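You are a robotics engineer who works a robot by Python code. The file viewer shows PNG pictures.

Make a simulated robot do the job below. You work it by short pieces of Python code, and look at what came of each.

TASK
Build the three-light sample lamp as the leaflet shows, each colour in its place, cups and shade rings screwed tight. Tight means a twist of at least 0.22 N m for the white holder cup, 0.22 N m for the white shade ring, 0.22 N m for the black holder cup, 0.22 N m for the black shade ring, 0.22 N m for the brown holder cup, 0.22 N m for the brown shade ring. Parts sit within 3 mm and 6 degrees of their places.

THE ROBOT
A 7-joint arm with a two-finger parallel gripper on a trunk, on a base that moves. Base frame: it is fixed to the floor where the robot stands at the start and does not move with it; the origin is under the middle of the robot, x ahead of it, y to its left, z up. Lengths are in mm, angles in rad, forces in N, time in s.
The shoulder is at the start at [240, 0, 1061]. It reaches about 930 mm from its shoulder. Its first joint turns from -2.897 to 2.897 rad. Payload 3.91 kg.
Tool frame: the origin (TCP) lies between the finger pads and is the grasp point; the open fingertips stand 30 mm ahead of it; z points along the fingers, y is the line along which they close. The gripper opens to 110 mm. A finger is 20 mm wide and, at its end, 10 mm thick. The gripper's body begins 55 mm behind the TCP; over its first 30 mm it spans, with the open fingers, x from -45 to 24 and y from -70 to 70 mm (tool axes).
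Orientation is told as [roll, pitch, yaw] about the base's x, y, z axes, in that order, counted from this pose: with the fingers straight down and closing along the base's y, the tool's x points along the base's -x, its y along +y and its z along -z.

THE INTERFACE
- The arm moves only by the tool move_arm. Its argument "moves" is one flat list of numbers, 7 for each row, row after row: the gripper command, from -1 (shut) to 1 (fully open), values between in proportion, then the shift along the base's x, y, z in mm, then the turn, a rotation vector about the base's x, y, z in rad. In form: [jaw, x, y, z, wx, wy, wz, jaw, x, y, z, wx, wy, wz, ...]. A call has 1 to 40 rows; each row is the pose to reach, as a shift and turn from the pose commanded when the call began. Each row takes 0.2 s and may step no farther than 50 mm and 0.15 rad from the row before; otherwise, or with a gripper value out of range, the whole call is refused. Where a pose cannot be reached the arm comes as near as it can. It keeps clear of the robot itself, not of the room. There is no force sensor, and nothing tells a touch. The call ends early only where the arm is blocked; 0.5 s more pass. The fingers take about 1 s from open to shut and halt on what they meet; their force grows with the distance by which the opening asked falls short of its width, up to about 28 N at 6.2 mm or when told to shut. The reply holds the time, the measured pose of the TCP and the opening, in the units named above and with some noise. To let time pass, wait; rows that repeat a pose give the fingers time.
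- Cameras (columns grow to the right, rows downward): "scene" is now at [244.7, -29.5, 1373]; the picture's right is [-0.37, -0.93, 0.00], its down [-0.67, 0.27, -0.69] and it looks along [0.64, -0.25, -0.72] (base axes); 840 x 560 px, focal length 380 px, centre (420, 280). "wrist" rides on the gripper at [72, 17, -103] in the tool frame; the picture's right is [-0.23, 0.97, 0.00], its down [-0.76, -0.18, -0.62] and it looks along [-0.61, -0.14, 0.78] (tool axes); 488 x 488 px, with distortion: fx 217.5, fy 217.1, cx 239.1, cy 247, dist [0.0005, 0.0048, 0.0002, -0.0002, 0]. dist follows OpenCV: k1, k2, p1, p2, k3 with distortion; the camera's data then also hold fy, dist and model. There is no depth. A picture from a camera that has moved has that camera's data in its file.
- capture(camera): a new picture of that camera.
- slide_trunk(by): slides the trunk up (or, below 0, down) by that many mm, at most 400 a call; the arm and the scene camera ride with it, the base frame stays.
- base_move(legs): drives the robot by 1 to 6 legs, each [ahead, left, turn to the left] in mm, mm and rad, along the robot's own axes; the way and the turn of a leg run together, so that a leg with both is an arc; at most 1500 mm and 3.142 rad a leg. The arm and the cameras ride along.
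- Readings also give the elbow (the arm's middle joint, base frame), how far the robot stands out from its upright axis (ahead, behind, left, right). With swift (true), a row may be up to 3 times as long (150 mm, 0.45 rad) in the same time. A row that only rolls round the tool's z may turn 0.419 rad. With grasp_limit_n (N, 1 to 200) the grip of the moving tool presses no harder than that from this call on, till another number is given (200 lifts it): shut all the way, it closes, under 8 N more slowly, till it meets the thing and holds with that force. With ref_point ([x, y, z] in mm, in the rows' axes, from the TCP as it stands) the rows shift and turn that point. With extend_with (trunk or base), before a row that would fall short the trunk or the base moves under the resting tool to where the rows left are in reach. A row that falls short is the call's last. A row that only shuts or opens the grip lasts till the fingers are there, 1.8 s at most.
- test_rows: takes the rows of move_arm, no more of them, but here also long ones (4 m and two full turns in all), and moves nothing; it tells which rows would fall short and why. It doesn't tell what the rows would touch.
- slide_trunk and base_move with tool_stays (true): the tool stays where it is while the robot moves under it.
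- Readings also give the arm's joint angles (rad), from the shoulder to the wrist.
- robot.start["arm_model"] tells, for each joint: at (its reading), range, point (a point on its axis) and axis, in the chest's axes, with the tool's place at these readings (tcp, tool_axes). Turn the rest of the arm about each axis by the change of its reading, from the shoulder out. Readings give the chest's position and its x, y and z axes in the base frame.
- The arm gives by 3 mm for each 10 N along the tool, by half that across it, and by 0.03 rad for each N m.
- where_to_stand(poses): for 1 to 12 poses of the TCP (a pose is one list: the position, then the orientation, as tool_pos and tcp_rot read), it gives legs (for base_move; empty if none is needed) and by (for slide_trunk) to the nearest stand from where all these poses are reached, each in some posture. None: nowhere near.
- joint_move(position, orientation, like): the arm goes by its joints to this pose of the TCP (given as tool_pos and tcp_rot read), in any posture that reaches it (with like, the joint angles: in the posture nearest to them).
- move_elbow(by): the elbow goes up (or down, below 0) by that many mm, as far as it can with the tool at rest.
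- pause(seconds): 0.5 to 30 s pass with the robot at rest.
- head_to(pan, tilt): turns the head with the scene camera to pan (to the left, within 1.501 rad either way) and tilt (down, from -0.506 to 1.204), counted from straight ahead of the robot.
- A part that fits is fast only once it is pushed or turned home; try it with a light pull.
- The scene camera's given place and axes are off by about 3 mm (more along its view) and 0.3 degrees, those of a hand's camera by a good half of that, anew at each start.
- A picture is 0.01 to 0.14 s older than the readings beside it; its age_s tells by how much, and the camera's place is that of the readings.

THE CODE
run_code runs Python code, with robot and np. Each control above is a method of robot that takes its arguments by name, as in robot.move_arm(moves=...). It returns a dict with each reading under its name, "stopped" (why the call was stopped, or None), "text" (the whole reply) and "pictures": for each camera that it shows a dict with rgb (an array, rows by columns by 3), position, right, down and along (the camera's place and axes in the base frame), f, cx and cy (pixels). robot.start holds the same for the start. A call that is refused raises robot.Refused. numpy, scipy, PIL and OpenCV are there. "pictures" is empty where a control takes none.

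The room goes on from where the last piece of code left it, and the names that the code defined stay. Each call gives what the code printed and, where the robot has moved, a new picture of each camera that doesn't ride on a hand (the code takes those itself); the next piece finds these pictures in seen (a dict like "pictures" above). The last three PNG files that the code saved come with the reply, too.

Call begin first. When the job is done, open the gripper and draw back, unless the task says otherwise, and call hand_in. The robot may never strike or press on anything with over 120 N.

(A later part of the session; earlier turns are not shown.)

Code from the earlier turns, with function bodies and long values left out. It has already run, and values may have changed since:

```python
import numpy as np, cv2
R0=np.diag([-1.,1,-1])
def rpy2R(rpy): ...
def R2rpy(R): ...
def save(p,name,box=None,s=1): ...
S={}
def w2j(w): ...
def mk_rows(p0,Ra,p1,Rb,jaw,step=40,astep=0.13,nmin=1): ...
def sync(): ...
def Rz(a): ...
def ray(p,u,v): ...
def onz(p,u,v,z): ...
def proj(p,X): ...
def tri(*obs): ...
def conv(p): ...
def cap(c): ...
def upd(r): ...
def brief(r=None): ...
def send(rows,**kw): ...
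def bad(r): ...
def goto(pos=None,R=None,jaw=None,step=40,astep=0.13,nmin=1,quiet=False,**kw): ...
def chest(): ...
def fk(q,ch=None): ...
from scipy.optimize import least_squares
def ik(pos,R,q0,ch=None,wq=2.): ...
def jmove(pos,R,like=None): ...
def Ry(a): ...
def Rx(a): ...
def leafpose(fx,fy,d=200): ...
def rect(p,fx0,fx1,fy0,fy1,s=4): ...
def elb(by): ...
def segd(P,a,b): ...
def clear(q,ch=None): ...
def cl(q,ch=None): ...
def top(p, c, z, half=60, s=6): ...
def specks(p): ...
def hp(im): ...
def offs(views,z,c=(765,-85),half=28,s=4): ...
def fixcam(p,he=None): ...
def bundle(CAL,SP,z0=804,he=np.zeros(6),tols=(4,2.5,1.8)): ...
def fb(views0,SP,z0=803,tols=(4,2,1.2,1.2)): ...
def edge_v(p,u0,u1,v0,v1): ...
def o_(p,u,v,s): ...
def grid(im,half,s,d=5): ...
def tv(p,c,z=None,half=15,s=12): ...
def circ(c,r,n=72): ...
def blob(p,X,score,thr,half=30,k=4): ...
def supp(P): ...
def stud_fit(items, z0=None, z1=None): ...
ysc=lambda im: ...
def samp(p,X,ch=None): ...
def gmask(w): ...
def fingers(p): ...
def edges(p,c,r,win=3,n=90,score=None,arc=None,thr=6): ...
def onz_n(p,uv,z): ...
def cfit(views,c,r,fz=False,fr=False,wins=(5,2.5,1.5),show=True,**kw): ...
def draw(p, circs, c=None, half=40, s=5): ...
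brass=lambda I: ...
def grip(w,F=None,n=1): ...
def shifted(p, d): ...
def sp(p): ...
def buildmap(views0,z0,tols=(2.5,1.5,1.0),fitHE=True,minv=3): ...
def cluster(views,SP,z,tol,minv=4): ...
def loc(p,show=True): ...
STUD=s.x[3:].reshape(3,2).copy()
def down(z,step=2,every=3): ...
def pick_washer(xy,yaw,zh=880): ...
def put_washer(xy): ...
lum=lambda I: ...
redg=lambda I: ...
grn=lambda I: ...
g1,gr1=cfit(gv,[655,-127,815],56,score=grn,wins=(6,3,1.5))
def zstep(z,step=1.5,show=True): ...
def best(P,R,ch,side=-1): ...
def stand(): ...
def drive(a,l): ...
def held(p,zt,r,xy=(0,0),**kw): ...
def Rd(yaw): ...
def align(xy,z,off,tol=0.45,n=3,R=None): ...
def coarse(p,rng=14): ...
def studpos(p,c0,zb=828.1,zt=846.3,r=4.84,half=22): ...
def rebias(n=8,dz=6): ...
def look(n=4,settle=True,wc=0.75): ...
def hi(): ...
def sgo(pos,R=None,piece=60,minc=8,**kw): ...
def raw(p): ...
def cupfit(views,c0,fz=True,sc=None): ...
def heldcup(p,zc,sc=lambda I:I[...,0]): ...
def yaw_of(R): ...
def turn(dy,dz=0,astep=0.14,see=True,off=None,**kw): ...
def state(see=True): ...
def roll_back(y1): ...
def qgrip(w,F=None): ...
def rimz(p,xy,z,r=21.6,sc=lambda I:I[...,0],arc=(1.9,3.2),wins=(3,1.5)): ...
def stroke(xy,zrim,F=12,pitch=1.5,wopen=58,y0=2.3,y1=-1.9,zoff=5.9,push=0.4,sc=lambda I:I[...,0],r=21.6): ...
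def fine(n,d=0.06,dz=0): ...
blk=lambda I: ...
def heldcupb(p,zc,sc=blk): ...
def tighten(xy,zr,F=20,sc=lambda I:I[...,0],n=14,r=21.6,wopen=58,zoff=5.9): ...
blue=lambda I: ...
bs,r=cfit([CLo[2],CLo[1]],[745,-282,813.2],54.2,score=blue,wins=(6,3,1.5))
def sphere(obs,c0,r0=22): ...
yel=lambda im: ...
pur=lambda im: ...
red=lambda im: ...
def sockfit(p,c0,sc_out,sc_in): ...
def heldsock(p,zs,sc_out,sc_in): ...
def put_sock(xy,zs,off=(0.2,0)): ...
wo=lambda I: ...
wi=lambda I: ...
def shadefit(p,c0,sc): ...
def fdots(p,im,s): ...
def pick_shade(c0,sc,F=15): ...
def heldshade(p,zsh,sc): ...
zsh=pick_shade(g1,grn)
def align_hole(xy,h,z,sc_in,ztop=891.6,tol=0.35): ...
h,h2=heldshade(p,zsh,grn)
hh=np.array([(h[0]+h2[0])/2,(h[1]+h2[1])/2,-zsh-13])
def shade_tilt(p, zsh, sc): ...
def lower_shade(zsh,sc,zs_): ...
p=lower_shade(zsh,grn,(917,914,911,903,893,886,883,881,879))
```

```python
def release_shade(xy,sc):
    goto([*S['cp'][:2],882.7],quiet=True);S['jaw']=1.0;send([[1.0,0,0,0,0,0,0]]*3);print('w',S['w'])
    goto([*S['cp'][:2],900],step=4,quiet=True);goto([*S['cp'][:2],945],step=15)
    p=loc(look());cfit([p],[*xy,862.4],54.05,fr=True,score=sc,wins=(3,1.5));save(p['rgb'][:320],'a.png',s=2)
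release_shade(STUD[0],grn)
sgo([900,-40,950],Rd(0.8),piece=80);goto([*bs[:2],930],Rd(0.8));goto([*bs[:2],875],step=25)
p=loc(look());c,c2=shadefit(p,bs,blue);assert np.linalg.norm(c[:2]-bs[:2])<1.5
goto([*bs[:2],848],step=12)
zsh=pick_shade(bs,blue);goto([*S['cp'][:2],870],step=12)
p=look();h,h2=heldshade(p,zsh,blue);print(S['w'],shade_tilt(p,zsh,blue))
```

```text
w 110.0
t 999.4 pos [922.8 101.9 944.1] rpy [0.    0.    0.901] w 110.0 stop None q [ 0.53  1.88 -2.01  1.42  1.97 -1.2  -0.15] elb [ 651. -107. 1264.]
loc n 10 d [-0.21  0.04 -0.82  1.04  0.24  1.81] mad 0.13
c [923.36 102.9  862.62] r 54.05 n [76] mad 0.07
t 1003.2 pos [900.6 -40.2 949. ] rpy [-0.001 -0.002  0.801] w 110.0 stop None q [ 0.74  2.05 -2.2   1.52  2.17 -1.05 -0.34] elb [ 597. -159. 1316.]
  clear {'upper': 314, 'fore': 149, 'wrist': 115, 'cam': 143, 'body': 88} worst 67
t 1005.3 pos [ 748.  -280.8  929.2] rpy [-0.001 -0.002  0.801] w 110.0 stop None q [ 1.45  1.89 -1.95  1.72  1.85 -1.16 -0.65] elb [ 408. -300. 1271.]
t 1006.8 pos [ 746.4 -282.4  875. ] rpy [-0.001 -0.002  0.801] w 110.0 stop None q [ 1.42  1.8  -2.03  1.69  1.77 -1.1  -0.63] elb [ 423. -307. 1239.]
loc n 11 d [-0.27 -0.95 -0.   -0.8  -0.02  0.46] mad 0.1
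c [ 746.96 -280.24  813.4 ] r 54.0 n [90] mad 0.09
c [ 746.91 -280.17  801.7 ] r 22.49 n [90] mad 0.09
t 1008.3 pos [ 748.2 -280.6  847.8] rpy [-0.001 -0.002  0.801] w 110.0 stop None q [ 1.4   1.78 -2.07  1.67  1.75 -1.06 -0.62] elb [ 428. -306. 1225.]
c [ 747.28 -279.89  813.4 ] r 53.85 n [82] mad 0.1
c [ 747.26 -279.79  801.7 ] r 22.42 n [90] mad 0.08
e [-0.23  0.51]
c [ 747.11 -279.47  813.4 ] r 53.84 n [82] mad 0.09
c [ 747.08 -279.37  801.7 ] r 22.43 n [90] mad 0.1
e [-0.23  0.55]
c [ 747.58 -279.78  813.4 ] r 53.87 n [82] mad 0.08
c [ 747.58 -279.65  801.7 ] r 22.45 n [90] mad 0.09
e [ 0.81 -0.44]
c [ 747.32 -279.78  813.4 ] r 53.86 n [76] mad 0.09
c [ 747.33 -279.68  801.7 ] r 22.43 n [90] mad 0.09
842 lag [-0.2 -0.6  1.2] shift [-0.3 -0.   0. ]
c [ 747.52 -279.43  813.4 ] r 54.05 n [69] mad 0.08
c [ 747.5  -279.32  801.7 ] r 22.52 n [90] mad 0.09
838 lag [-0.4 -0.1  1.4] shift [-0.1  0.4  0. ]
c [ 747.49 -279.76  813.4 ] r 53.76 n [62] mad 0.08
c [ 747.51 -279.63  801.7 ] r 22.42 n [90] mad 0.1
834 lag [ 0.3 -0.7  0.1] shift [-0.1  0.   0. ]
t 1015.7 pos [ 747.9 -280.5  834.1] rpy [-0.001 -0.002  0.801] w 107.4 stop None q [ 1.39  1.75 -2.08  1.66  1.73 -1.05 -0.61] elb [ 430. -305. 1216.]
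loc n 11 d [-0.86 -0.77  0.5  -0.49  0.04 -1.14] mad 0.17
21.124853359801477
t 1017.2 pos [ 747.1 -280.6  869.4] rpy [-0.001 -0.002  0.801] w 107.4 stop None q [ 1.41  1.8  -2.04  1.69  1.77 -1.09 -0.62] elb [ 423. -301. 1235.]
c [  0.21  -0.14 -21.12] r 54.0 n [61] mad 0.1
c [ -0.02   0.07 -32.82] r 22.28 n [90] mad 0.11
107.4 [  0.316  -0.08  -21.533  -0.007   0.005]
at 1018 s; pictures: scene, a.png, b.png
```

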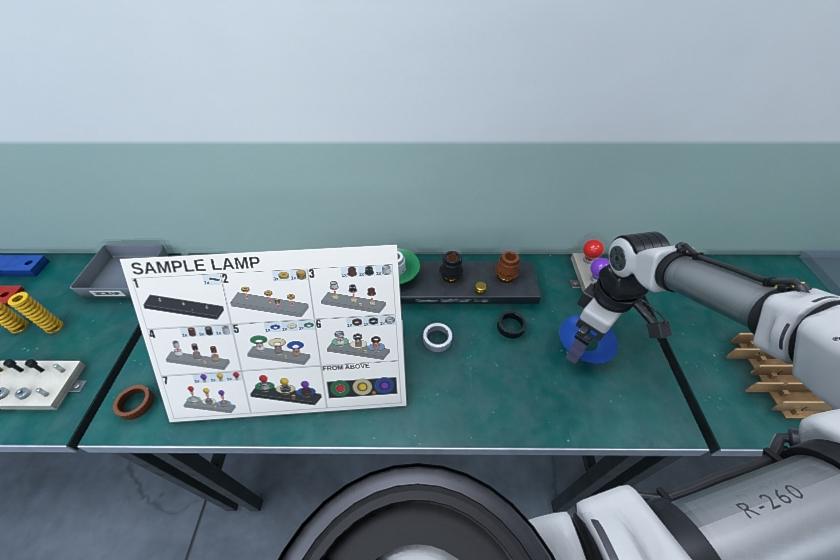

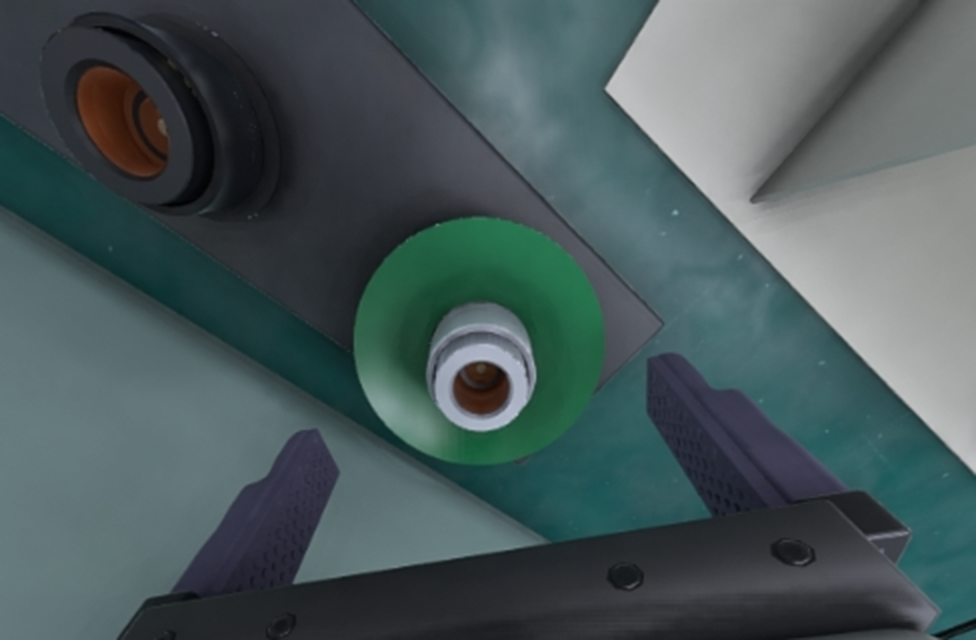

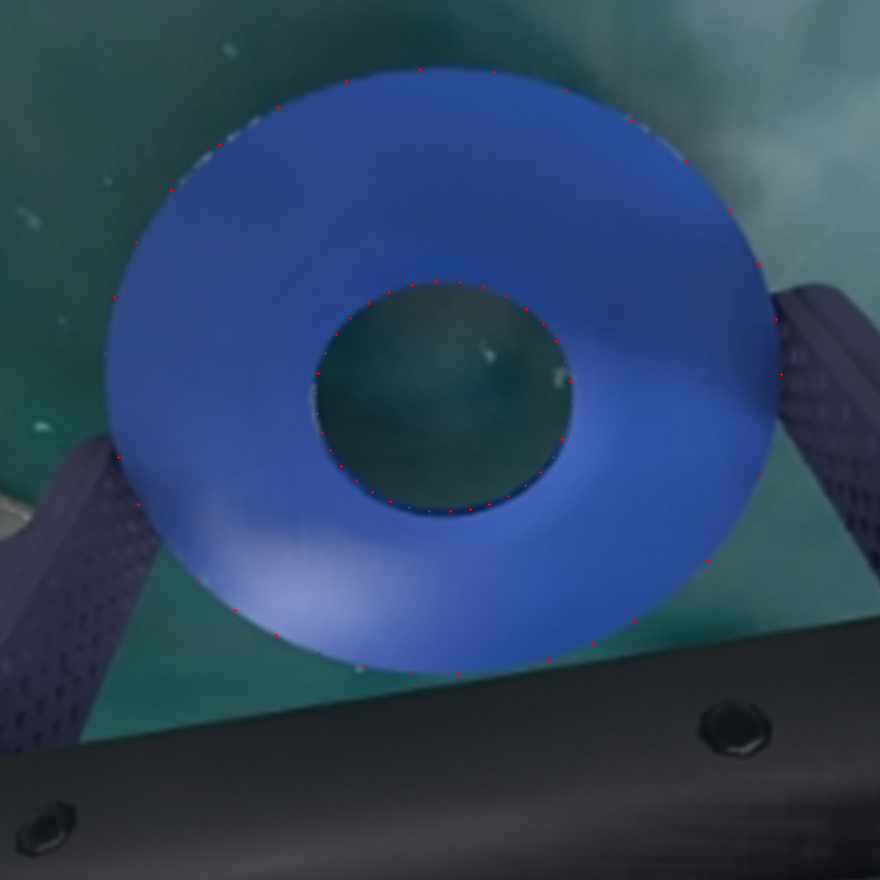

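```python
goto([*S['cp'][:2],950],step=30);goto([*STUD[2],950],Rd(0.2),step=35)
p=look();h,h2=heldshade(p,zsh,blue)
hh=np.array([h[0],h[1]*0.5,-zsh-13])
p=align_hole(STUD[2],hh,920,lambda I:-I[...,1],tol=0.6)
p=lower_shade(zsh,blue,(916,912,903,893,886,883,881))
save(p['rgb'][60:300,100:380],'c.png',s=3)
```

```text
t 1018.9 pos [ 747.  -281.4  950.7] rpy [-0.001  0.     0.802] w 107.4 stop None q [ 1.46  1.91 -1.91  1.72  1.88 -1.2  -0.65] elb [ 405. -298. 1276.]
t 1021.0 pos [ 925.6 -147.9  950.8] rpy [-0.003 -0.001  0.205] w 107.4 stop None q [ 0.9   1.83 -1.97  1.29  1.94 -1.27  0.08] elb [ 581. -215. 1250.]
c [  0.12  -0.08 -21.12] r 53.96 n [60] mad 0.09
c [ -0.1    0.05 -32.82] r 22.14 n [90] mad 0.21
c [ 925.76 -146.78  890.2 ] r 12.41 n [80] mad 0.13
direct [1.94 0.95] by map [0.67 1.17]
c [ 925.6  -147.42  890.2 ] r 12.39 n [89] mad 0.1
direct [ 0.42 -0.34] by map [-0.78  0.02]
916 lag [ 1.2 -0.1  0.5] rim [  0.2  -0.  -21.4] tilt [-0.003  0.004] w 107.4
912 lag [ 0.4 -0.9  0.6] rim [  0.2  -0.  -21.5] tilt [-0.004  0.004] w 107.4
903 lag [ 0.5 -1.5  0.5] rim [  0.2  -0.  -21.4] tilt [0.002 0.003] w 107.4
893 lag [-0.4 -0.8  0.4] rim [  0.2  -0.  -21.5] tilt [0.001 0.003] w 107.4
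886 lag [-0.2 -0.7  1. ] rim [  0.2  -0.  -21.4] tilt [0.004 0.003] w 107.4
883 lag [-1.1 -1.4  2.2] rim [  0.2  -0.  -21.4] tilt [-0.001  0.003] w 107.4
881 lag [-1.1 -1.4  4.1] rim [  0.2  -0.1 -21.5] tilt [-0.004  0.003] w 107.4
stop
at 1033 s; pictures: scene, b.png, c.png
```

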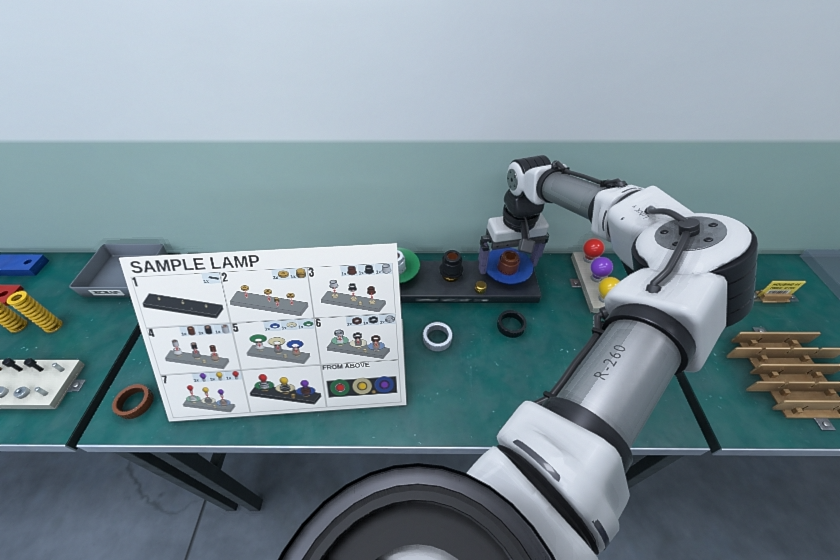

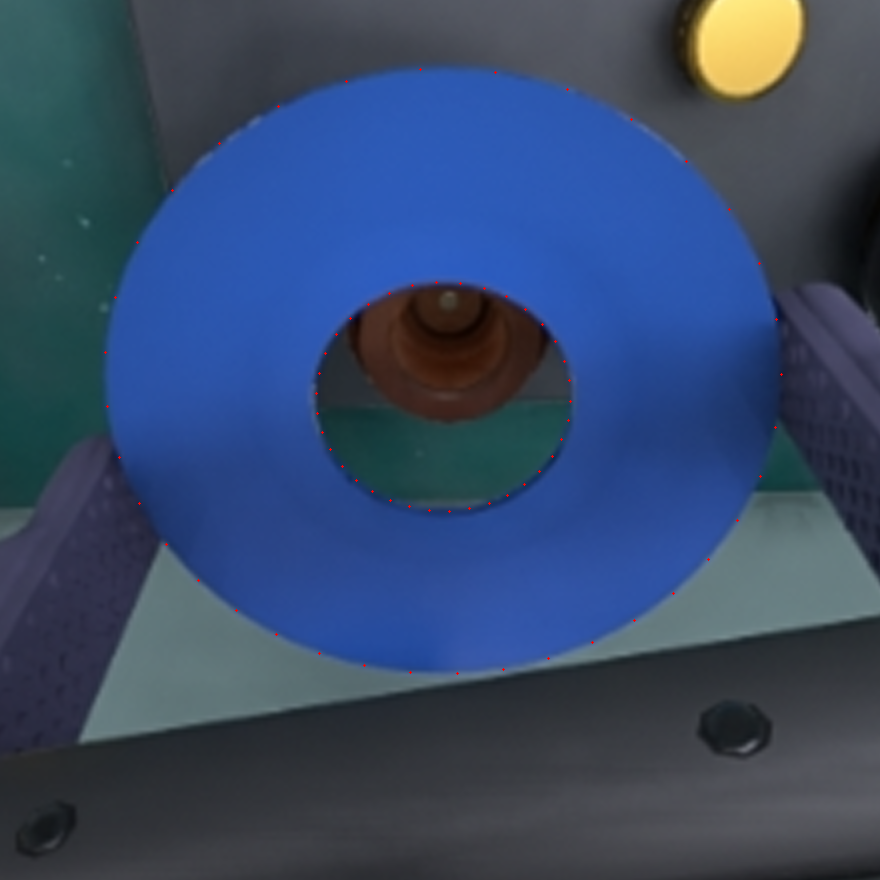

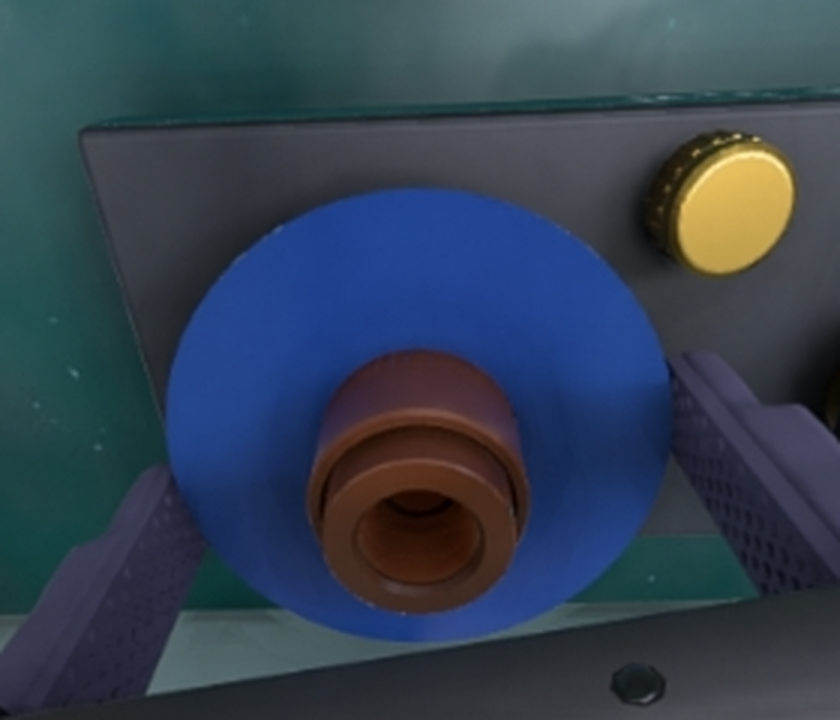

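```python
release_shade(STUD[2],blue)
goto([850,-60,1120],Rd(1.0));hi()
drive(140,260);hi();print(cl(S['q']))
sgo([906,390,1120],Rd(1.57),piece=100)
sgo([906.5,390.2,880],Rd(1.57),piece=45)
rebias(6)
cream=lambda I:I[...,0]
p=look();c,c2=shadefit(p,[906.5,390.2],cream);save(p['rgb'][:320],'c.png',s=2)
```

```text
w 109.8
t 1037.2 pos [ 925.6 -146.8  944.7] rpy [-0.001 -0.003  0.205] w 109.8 stop None q [ 0.89  1.84 -1.98  1.29  1.96 -1.27  0.08] elb [ 580. -210. 1242.]
loc n 16 d [-0.74 -0.79 -0.24  0.57 -0.69 -2.49] mad 0.11
c [ 925.   -147.78  863.23] r 54.05 n [90] mad 0.07
t 1039.5 pos [ 850.3  -60.5 1121.5] rpy [-0.004  0.     1.004] w 109.8 stop None q [ 1.06  1.94 -1.5   1.62  1.94 -1.61 -0.42] elb [ 530. -233. 1297.]
stand (array([141.596, 259.78 ]), -0.0025000000000000022) None
t 1043.1 pos [ 896.6  154.6 1119.7] rpy [-0.001 -0.001  0.995] w 109.8 stop None q [ 1.04  2.15 -1.72  1.62  2.15 -1.42 -0.52] elb [ 563.   14. 1358.]
{'upper': 291, 'fore': 229, 'wrist': 130, 'cam': 136, 'body': 111}
t 1047.7 pos [ 905.5  391.1 1120.1] rpy [-0.     0.001  1.57 ] w 109.8 stop None q [ 0.57  1.96 -1.54  1.55  1.95 -1.61 -0.58] elb [ 682.  108. 1298.]
  clear {'upper': 188, 'fore': 178, 'wrist': 149, 'cam': 169, 'body': 119} worst 113
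t 1058.8 pos [905.5 390.3 879.4] rpy [-0.     0.001  1.57 ] w 109.8 stop None q [ 0.31  2.04 -2.34  1.63  2.14 -0.87 -0.65] elb [ 708.  182. 1306.]
  clear {'upper': 180, 'fore': 82, 'wrist': 89, 'cam': 112, 'body': 99} worst 55
bias [0.64 0.08 0.43] sd [0.7  0.66 0.81] [-0.001  0.    -0.   ]
c [907.42 389.6  813.4 ] r 54.17 n [90] mad 0.07
c [907.38 389.85 801.7 ] r 22.71 n [90] mad 0.09
at 1066 s; pictures: scene, a.png, c.png
```

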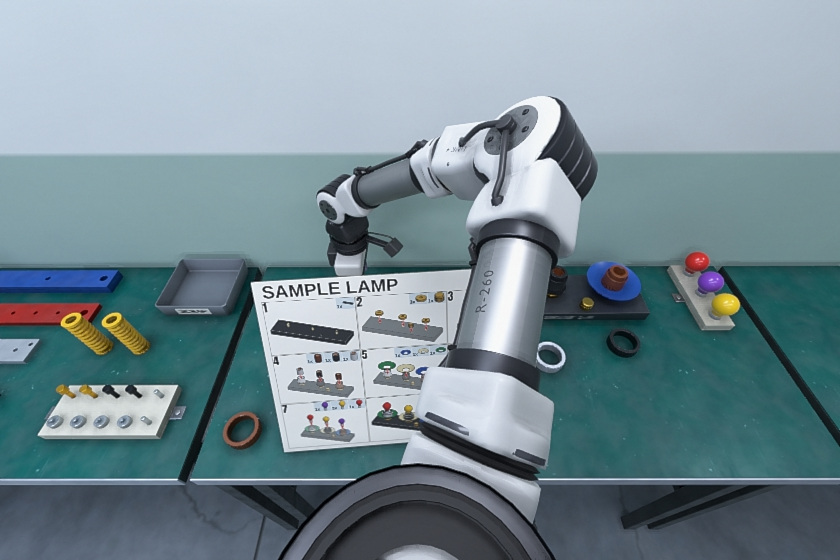

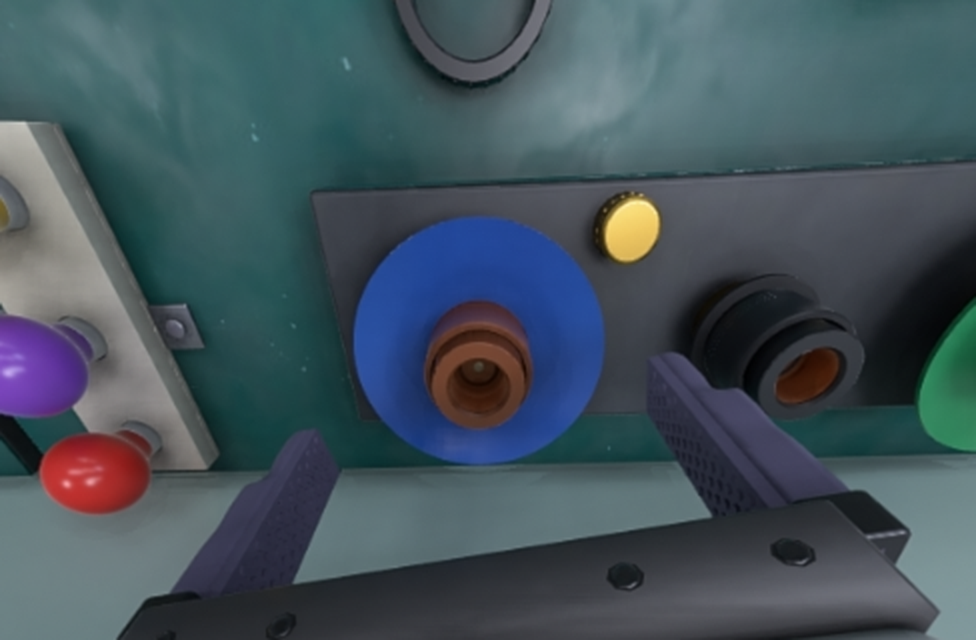

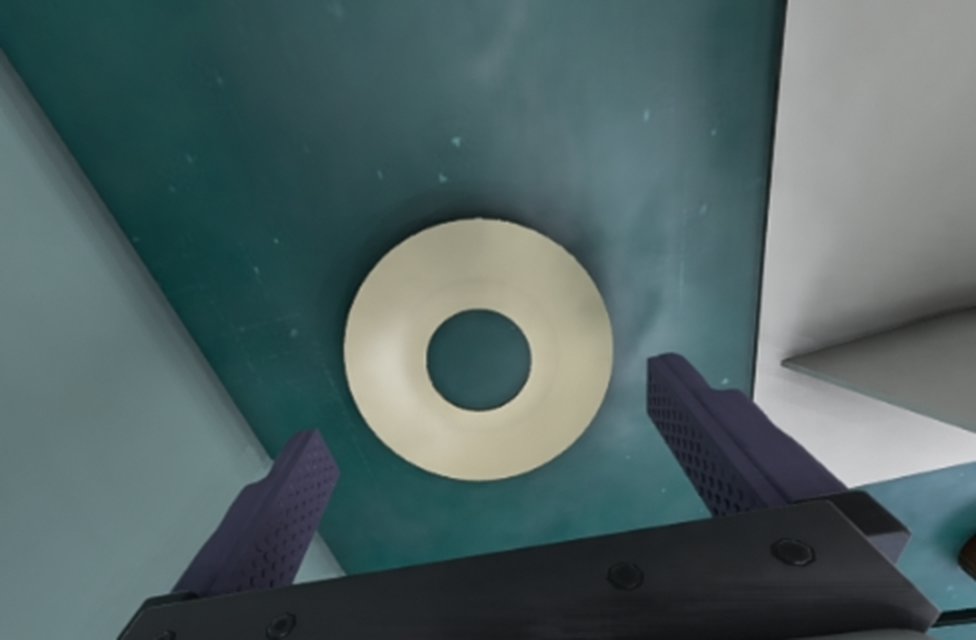

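```python
cs3=c.copy()
sgo([*cs3[:2],848],piece=20,step=12);hi();print(cl(S['q']))
zsh=pick_shade(cs3,cream);print(cl(S['q']))
sgo([*S['cp'][:2],870],step=12)
p=look();h,h2=heldshade(p,zsh,cream);print(S['w'],shade_tilt(p,zsh,cream))
sgo([910,390,950],step=25);sgo([918,150,950],piece=80);sgo([*STUD[1],950],Rd(1.45),piece=70)
p=look();h,h2=heldshade(p,zsh,cream);print(coarse(p));save(p['rgb'][:320],'a.png',s=2)
```

```text
t 1068.6 pos [906.1 390.2 847.1] rpy [0.    0.001 1.568] w 109.8 stop None q [ 0.21  2.04 -2.5   1.61  2.25 -0.75 -0.71] elb [ 715.  212. 1302.]
  clear {'upper': 175, 'fore': 70, 'wrist': 89, 'cam': 128, 'body': 115} worst 70
{'upper': 175, 'fore': 70, 'wrist': 89, 'cam': 128, 'body': 115}
c [907.25 389.7  813.4 ] r 54.09 n [78] mad 0.09
c [907.23 390.02 801.7 ] r 22.71 n [90] mad 0.08
e [0.17 0.17]
c [907.72 390.32 813.4 ] r 54.17 n [76] mad 0.09
c [907.74 390.62 801.7 ] r 22.74 n [90] mad 0.01
842 lag [ 0.   1.  -1.3] shift [0.5 0.6 0. ]
c [907.53 389.91 813.4 ] r 54.03 n [69] mad 0.07
c [907.54 390.24 801.7 ] r 22.69 n [90] mad 0.07
838 lag [-0.7  0.2  1.2] shift [0.3 0.2 0. ]
c [907.51 389.87 813.4 ] r 54.09 n [62] mad 0.06
c [907.55 390.2  801.7 ] r 22.72 n [90] mad 0.01
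834 lag [-0.6  1.3  1.6] shift [0.3 0.2 0. ]
t 1074.1 pos [906.8 390.9 835.6] rpy [-0.002  0.001  1.57 ] w 107.2 stop None q [ 0.31  1.92 -2.34  1.6   2.02 -0.85 -0.6 ] elb [ 718.  178. 1263.]
loc n 4 d [-0.24  0.69  0.01  0.11  0.18  0.71] mad 0.07
21.007410431599965
{'upper': 143, 'fore': 59, 'wrist': 90, 'cam': 134, 'body': 122}
t 1075.6 pos [908.  389.4 869.4] rpy [-0.002 -0.001  1.57 ] w 107.2 stop None q [ 0.39  1.93 -2.21  1.62  1.98 -0.96 -0.58] elb [ 712.  156. 1271.]
  clear {'upper': 151, 'fore': 72, 'wrist': 88, 'cam': 116, 'body': 103} worst 72
c [ -0.04  -0.08 -21.01] r 54.13 n [61] mad 0.09
c [  0.23  -0.04 -32.71] r 22.61 n [90] mad 0.11
107.2 [ -0.13   -0.081 -21.092  -0.008   0.001]
t 1078.7 pos [909.1 390.1 951.5] rpy [-0.002  0.001  1.57 ] w 107.2 stop None q [ 0.36  2.15 -2.25  1.64  2.24 -0.97 -0.71] elb [ 685.  174. 1342.]
  clear {'upper': 216, 'fore': 123, 'wrist': 92, 'cam': 92, 'body': 67} worst 67
t 1084.6 pos [918.3 149.5 951.3] rpy [-0.002  0.     1.567] w 107.2 stop None q [ 0.88  2.04 -2.09  1.63  2.08 -1.08 -1.08] elb [ 616.   25. 1313.]
  clear {'upper': 234, 'fore': 103, 'wrist': 83, 'cam': 85, 'body': 59} worst 59
t 1090.1 pos [921.2 -23.  950.7] rpy [ 0.002 -0.003  1.452] w 107.2 stop None q [ 0.99  2.01 -2.23  1.34  2.22 -1.11 -1.42] elb [ 589.   -6. 1296.]
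  clear {'upper': 246, 'fore': 135, 'wrist': 118, 'cam': 181, 'body': 93} worst 57
c [ -0.05   0.   -21.01] r 54.06 n [60] mad 0.1
c [  0.26  -0.03 -32.71] r 22.59 n [90] mad 0.09
(array([-1.491, -0.453]), np.int64(19))
at 1091 s; pictures: scene, b.png, a.png
```

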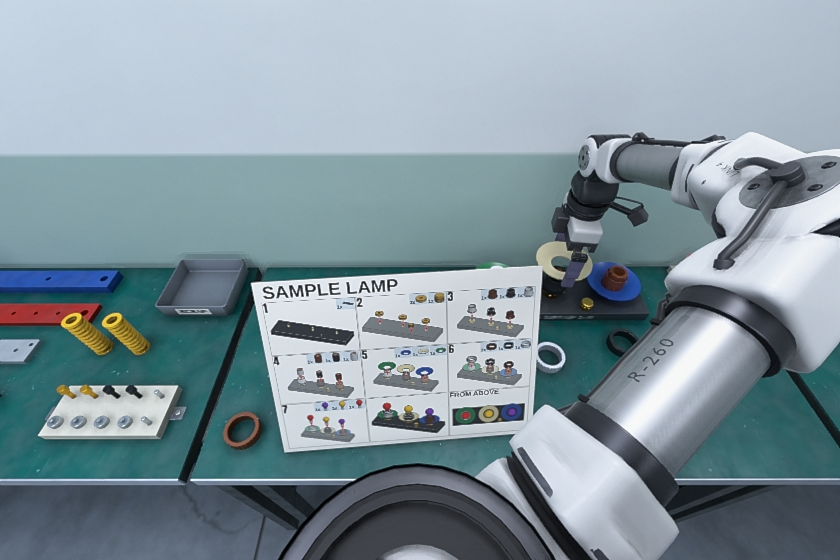

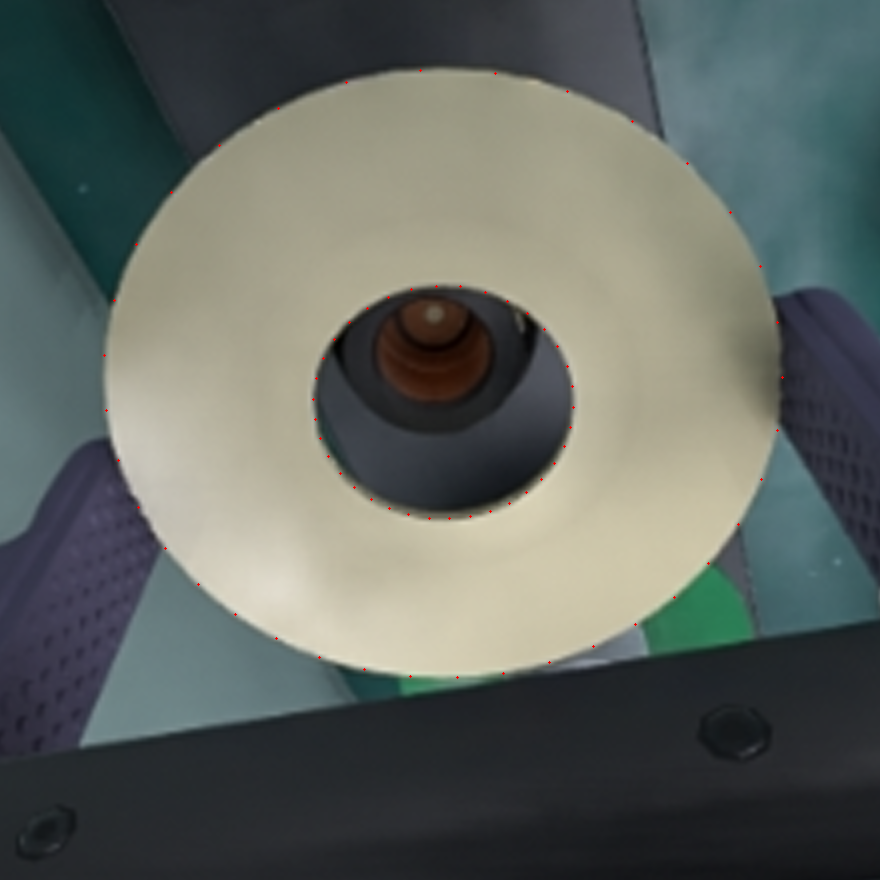

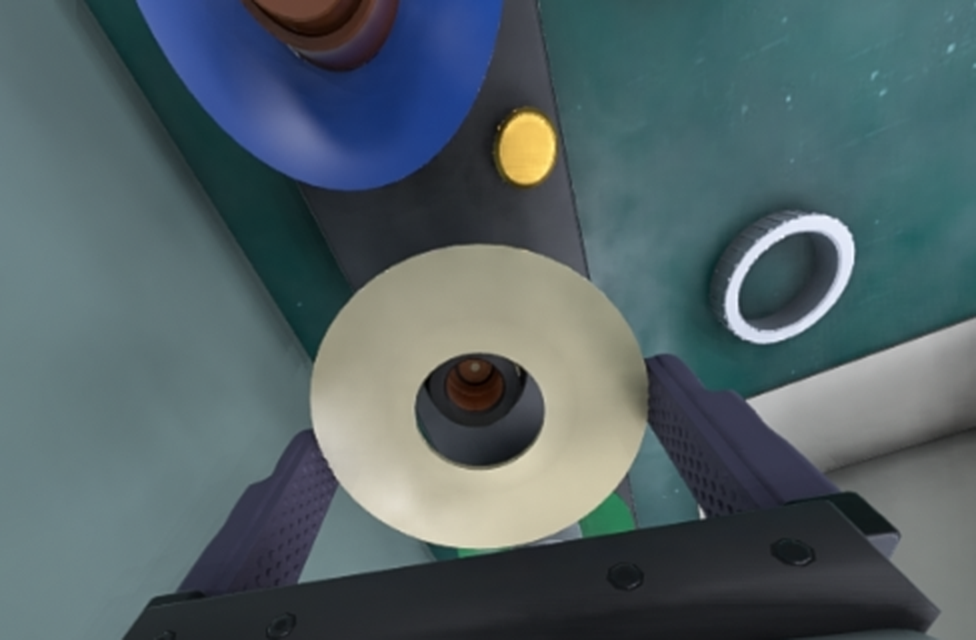

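```python
hh=np.array([0.05,0,-zsh-13])
p=align_hole(STUD[1],hh,920,redg,tol=0.6)
p=lower_shade(zsh,cream,(916,912,903,893,886,883,881))
save(p['rgb'][60:300,100:380],'c.png',s=3)
```

```text
c [924.04 -22.47 890.2 ] r 11.14 n [90] mad 0.1
direct [ 1.32 -0.18] by map [1.25 0.38]
c [924.03 -23.55 890.2 ] r 11.2 n [90] mad 0.09
direct [-0.2  -0.94] by map [-0.43  0.35]
916 lag [-0.6 -0.1 -0.4] rim [ -0.   -0.1 -21.3] tilt [-0.011 -0.001] w 107.2
912 lag [-1.1 -0.4  0.2] rim [ -0.   -0.1 -21.3] tilt [-0.011 -0.001] w 107.2
903 lag [-0.6 -0.2  0.4] rim [ -0.1  -0.1 -21.3] tilt [-0.011 -0.001] w 107.2
893 lag [-1.6  1.1 -0.5] rim [ -0.1  -0.1 -21.3] tilt [-0.011 -0.   ] w 107.2
886 lag [-0.6 -0.3 -0.1] rim [ -0.1  -0.1 -21.3] tilt [-0.011  0.   ] w 107.2
883 lag [-0.3  0.7  1.5] rim [ -0.   -0.  -21.2] tilt [-0.008  0.001] w 107.2
881 lag [-0.3  0.7  3.5] rim [ -0.   -0.  -21.2] tilt [-0.009  0.001] w 107.2
stop
at 1103 s; pictures: scene, c.png
```

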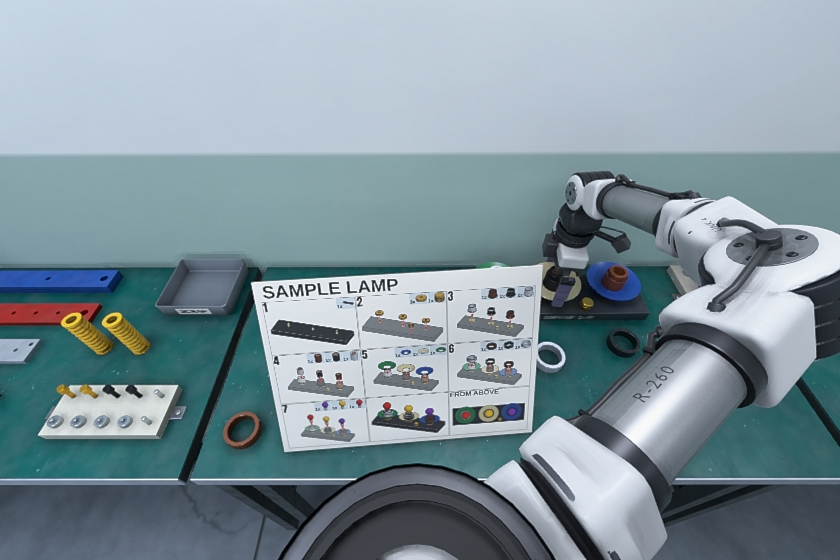

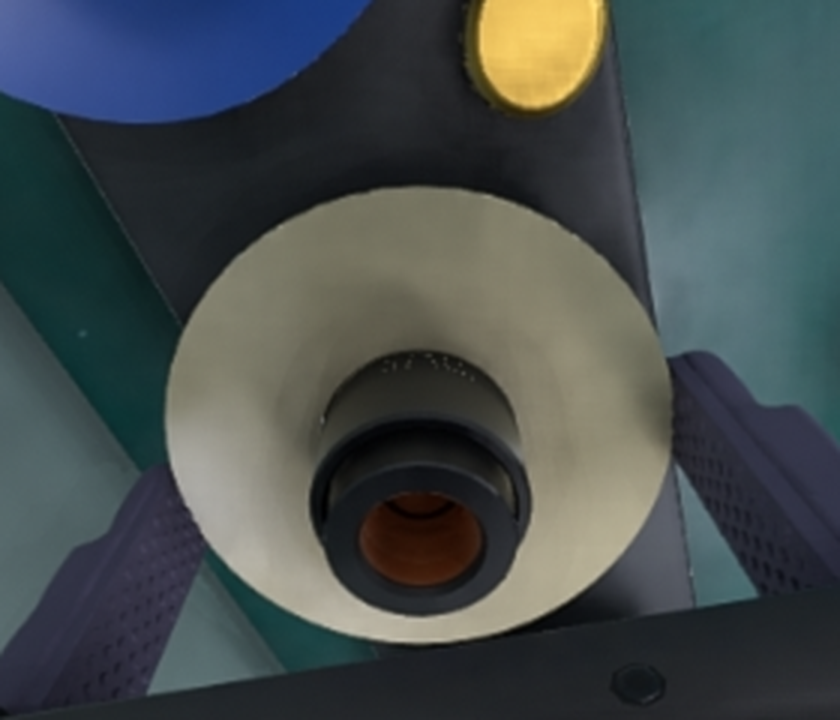

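```python
release_shade(STUD[1],cream)
goto([860,-60,1120],Rd(0.8));goto([690,-20,1130],Rd(-1.0));hi()
drive(90,900)
goto([640,640,1000],Rd(-1.57));goto([628,575,900],jaw=w2j(74));print(cl(S['q']))
rebias(6)
p=look();save(p['rgb'][:320],'c.png',s=2)
```

```text
w 109.9
t 1106.2 pos [923.3 -22.7 945.3] rpy [-0.002 -0.002  1.452] w 109.9 stop None q [ 1.06  1.9  -2.06  1.34  2.03 -1.21 -1.35] elb [ 578.  -23. 1265.]
loc n 16 d [-1.07 -0.11  1.02  0.   -1.87 -0.72] mad 0.19
c [923.66 -22.59 864.15] r 54.05 n [90] mad 0.09
t 1108.4 pos [ 858.9  -59.1 1121.7] rpy [ 0.003 -0.001  0.8  ] w 109.9 stop None q [ 1.32  1.95 -1.59  1.4   1.95 -1.62 -0.72] elb [ 499.  -54. 1299.]
t 1111.8 pos [ 690.4  -19.5 1130.7] rpy [ 0.001 -0.002 -0.998] w 109.9 stop None q [ 1.82  1.9  -1.31  2.    1.98 -1.66  1.24] elb [ 336.  -75. 1288.]
stand (array([ 90.65 , 899.153]), -0.009500000000000008) None
t 1118.5 pos [ 638.   620.2 1131.2] rpy [ 0.001 -0.004 -0.996] w 109.9 stop None q [ 1.83  1.96 -1.33  2.    2.02 -1.61  1.22] elb [ 282.  568. 1305.]
t 1120.4 pos [640.5 638.9 998.1] rpy [-0.004  0.    -1.573] w 109.9 stop None q [ 1.78  1.82 -1.59  2.15  1.77 -1.42  1.92] elb [ 294.  549. 1252.]
t 1121.6 pos [628.4 573.5 897.3] rpy [ 0.     0.003 -1.571] w 86.2 stop None q [ 1.81  1.69 -1.8   2.02  1.58 -1.31  1.76] elb [ 279.  542. 1192.]
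{'upper': 406, 'fore': 94, 'wrist': 39, 'cam': 128, 'body': 24}
bias [ 0.04 -2.   -1.37] sd [0.55 0.68 0.32] [0.001 0.001 0.   ]
at 1129 s; pictures: scene, a.png, c.png
```

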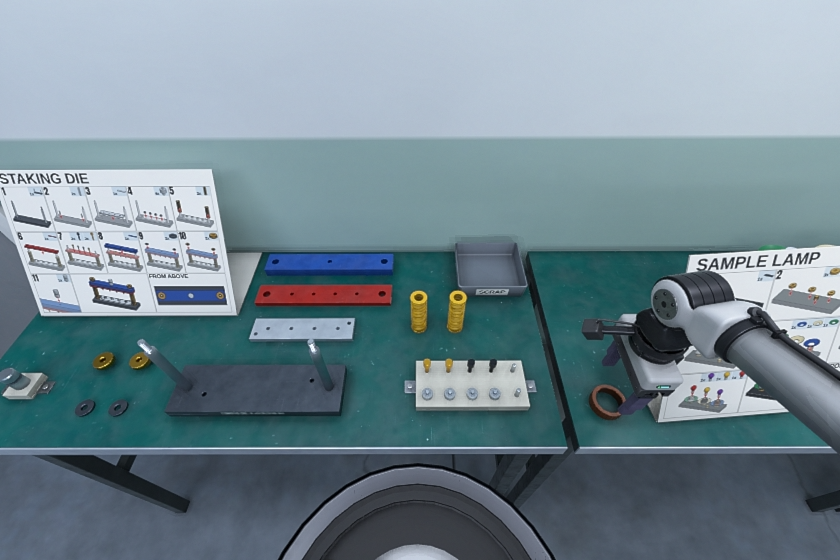

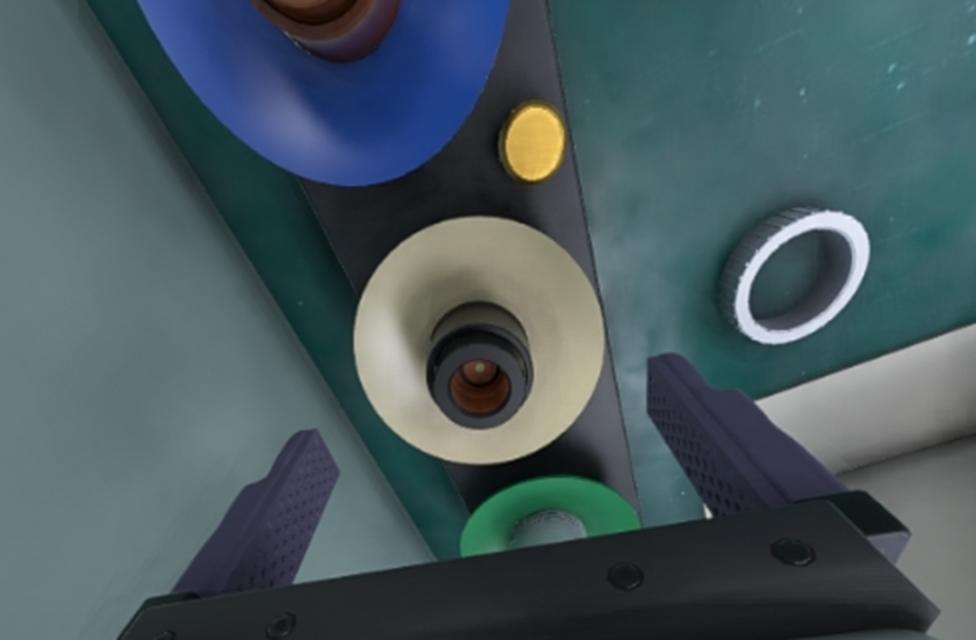

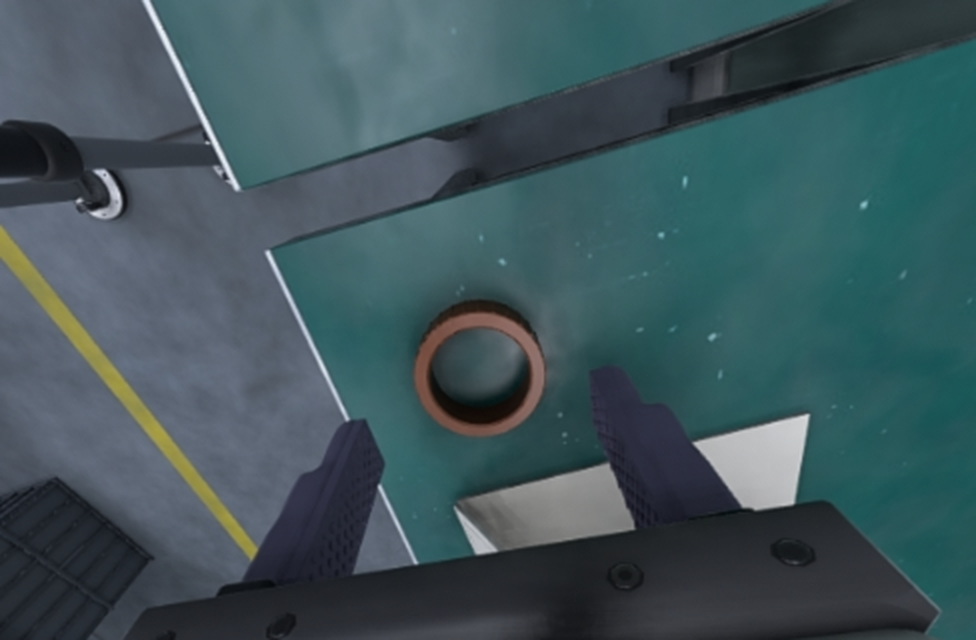

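```python
def ringfit(p,c0,sc,z=819.3):
    c,r=cfit([p],[*c0[:2],z],29,fz=True,score=sc,wins=(4,2,1.5),thr=3)
    c2,r2=cfit([p],[*c[:2],z],22.8,fz=True,score=lambda I:-sc(I),wins=(2,1.5),thr=3);return c,c2
def heldring(p,zr_,sc):
    h,r,q=held(p,zr_,29,score=sc,wins=(2,1.5),thr=3);h2,r2,q=held(p,zr_,22.8,xy=h[:2],score=lambda I:-sc(I),wins=(2,1.5),thr=3)
    save(draw(q,[(h,r),(h2,r2)],half=70,s=5),'b.png');return h,h2
rr_=lambda I:I[...,0]
c,c2=ringfit(p,onz(p,240,187,819.3),rr_);print('foot',onz(p,455/2,507/2,802))
cr=(c+c2)/2
goto([*cr[:2],860],step=15);p=look();c,c2=ringfit(p,cr,rr_);assert np.linalg.norm(c[:2]-cr[:2])<1.5;cr=(c+c2)/2;print(cl(S['q']))
goto([*cr[:2],840],step=8);grip(None,15,2)
p=look();zg=p['tp'][2]-819.3;print(zg);heldring(p,zg,rr_)
goto([cr[0],cr[1]+10,880],step=20);goto([640,640,1000])
p=look();h,h2=heldring(p,zg,rr_)
```

```text
c [626.05 565.95 819.3 ] r 28.75 n [90] mad 0.11
c [626.38 566.53 819.3 ] r 23.0 n [90] mad 0.11
foot [592.289 482.591 802.   ]
t 1130.1 pos [626.3 565.8 861.1] rpy [-0.002  0.001 -1.57 ] w 73.9 stop None q [ 1.8   1.64 -1.88  1.98  1.52 -1.26  1.75] elb [ 285.  540. 1176.]
c [625.98 565.66 819.3 ] r 28.89 n [90] mad 0.1
c [626.53 566.17 819.3 ] r 22.95 n [90] mad 0.18
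{'upper': 395, 'fore': 76, 'wrist': 24, 'cam': 117, 'body': 18}
t 1131.6 pos [627.1 565.9 839.7] rpy [-0.002  0.001 -1.57 ] w 73.9 stop None q [ 1.79  1.61 -1.91  1.96  1.48 -1.24  1.75] elb [ 287.  540. 1164.]
t 1133.2 pos [624.2 566.1 839.2] rpy [ 0.     0.001 -1.57 ] w 56.8 stop None q [ 1.79  1.61 -1.91  1.96  1.48 -1.24  1.75] elb [ 285.  542. 1165.]
20.475000000000023
c [ -0.2   -0.19 -20.48] r 29.07 n [59] mad 0.09
c [ -0.72   0.18 -20.48] r 22.84 n [82] mad 0.18
t 1134.7 pos [625.2 576.2 879.7] rpy [-0.002 -0.001 -1.569] w 56.8 stop None q [ 1.81  1.64 -1.85  2.02  1.52 -1.29  1.77] elb [ 280.  543. 1188.]
t 1136.6 pos [640.7 641.7 998.9] rpy [-0.002  0.001 -1.57 ] w 56.8 stop None q [ 1.78  1.8  -1.6   2.15  1.75 -1.42  1.92] elb [ 295.  548. 1250.]
c [  0.06  -0.32 -20.48] r 29.07 n [45] mad 0.13
c [ -0.13  -0.14 -20.48] r 23.71 n [79] mad 0.1
at 1137 s; pictures: scene, b.png
```

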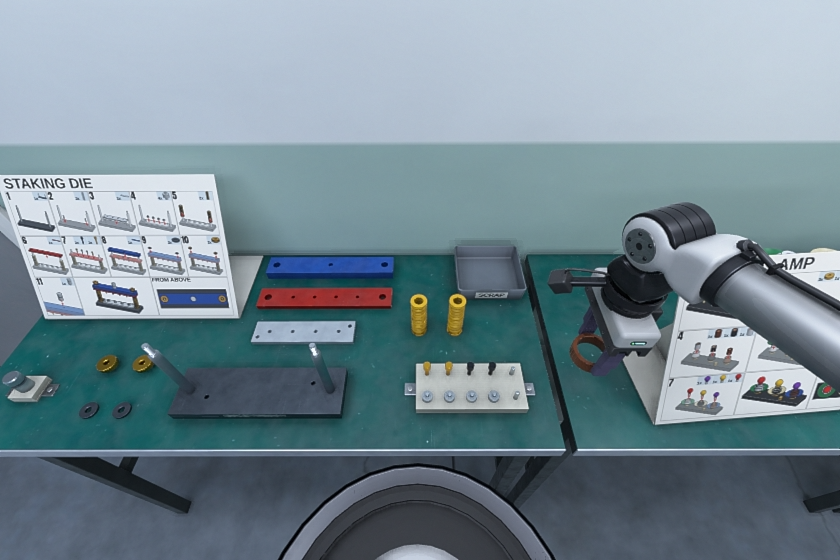

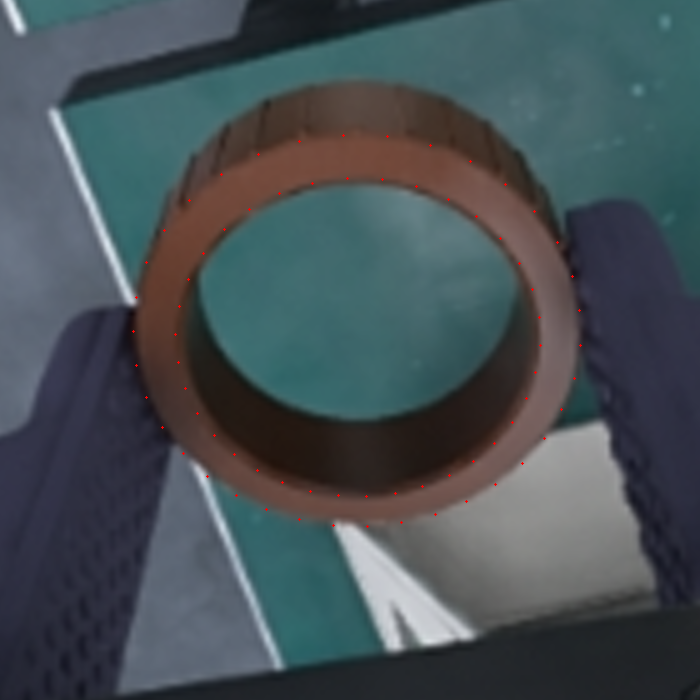

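```python
goto([660,640,1130],Rd(-1.0));hi()
drive(90,30)
goto([800,-180,1050],Rd(0.0));goto([*STUD[2],960],Rd(0.2));hi()
rebias(8)
def heldring2(p,zb,sc):
    # bottom edges: outer on the near side, inner on the far side
    a,ra,q=held(p,zb,29.0,score=sc,arc=(0,1.0),fr=True,wins=(2.5,1.5),thr=2)
    b,rb,q=held(p,zb-18.3,29.0,score=sc,arc=(1.9,3.2),fr=True,wins=(2.5,1.5),thr=2)
    save(draw(q,[(a,29),(b,29),((a+[0,0,0]),22.5),(b,22.5)],half=70,s=5),'b.png');return a,b
p=look();print(coarse(p));loc(p);a,b=heldring2(p,zg+19.6,redg);save(p['rgb'][:320],'a.png',s=2)
```

```text
t 1138.5 pos [ 661.5  640.2 1130.6] rpy [ 0.     0.    -0.999] w 56.8 stop None q [ 1.73  1.88 -1.31  2.    1.96 -1.66  1.32] elb [ 309.  558. 1289.]
stand (array([110.116,  37.653]), 0.019500000000000017) None
t 1146.8 pos [ 680.4 -209.3 1130.1] rpy [ 0.003 -0.001 -0.981] w 56.8 stop None q [ 1.75  1.94 -1.35  2.    2.   -1.61  1.3 ] elb [ 324. -291. 1307.]
t 1148.9 pos [ 798.7 -181.9 1052.6] rpy [ 0.001 -0.003  0.003] w 56.8 stop None q [ 1.38  1.76 -1.5   1.76  1.77 -1.6   0.42] elb [ 455. -298. 1239.]
t 1150.6 pos [ 923.9 -148.2  962. ] rpy [ 0.003 -0.004  0.198] w 56.8 stop None q [ 1.01  1.62 -1.64  1.35  1.64 -1.52  0.15] elb [ 571. -238. 1186.]
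bias [-0.79 -0.14  2.46] sd [1.06 0.7  0.5 ] [ 0.002 -0.002 -0.001]
(array([-0.567,  0.179]), np.int64(15))
loc n 15 d [-0.39  0.31 -0.42 -1.2   0.39 -0.5 ] mad 0.09
c [ -0.48  -0.04 -40.08] r 29.0 n [20] mad 0.2
c [  0.69  -0.2  -21.78] r 29.0 n [30] mad 0.08
at 1161 s; pictures: scene, b.png, a.png
```

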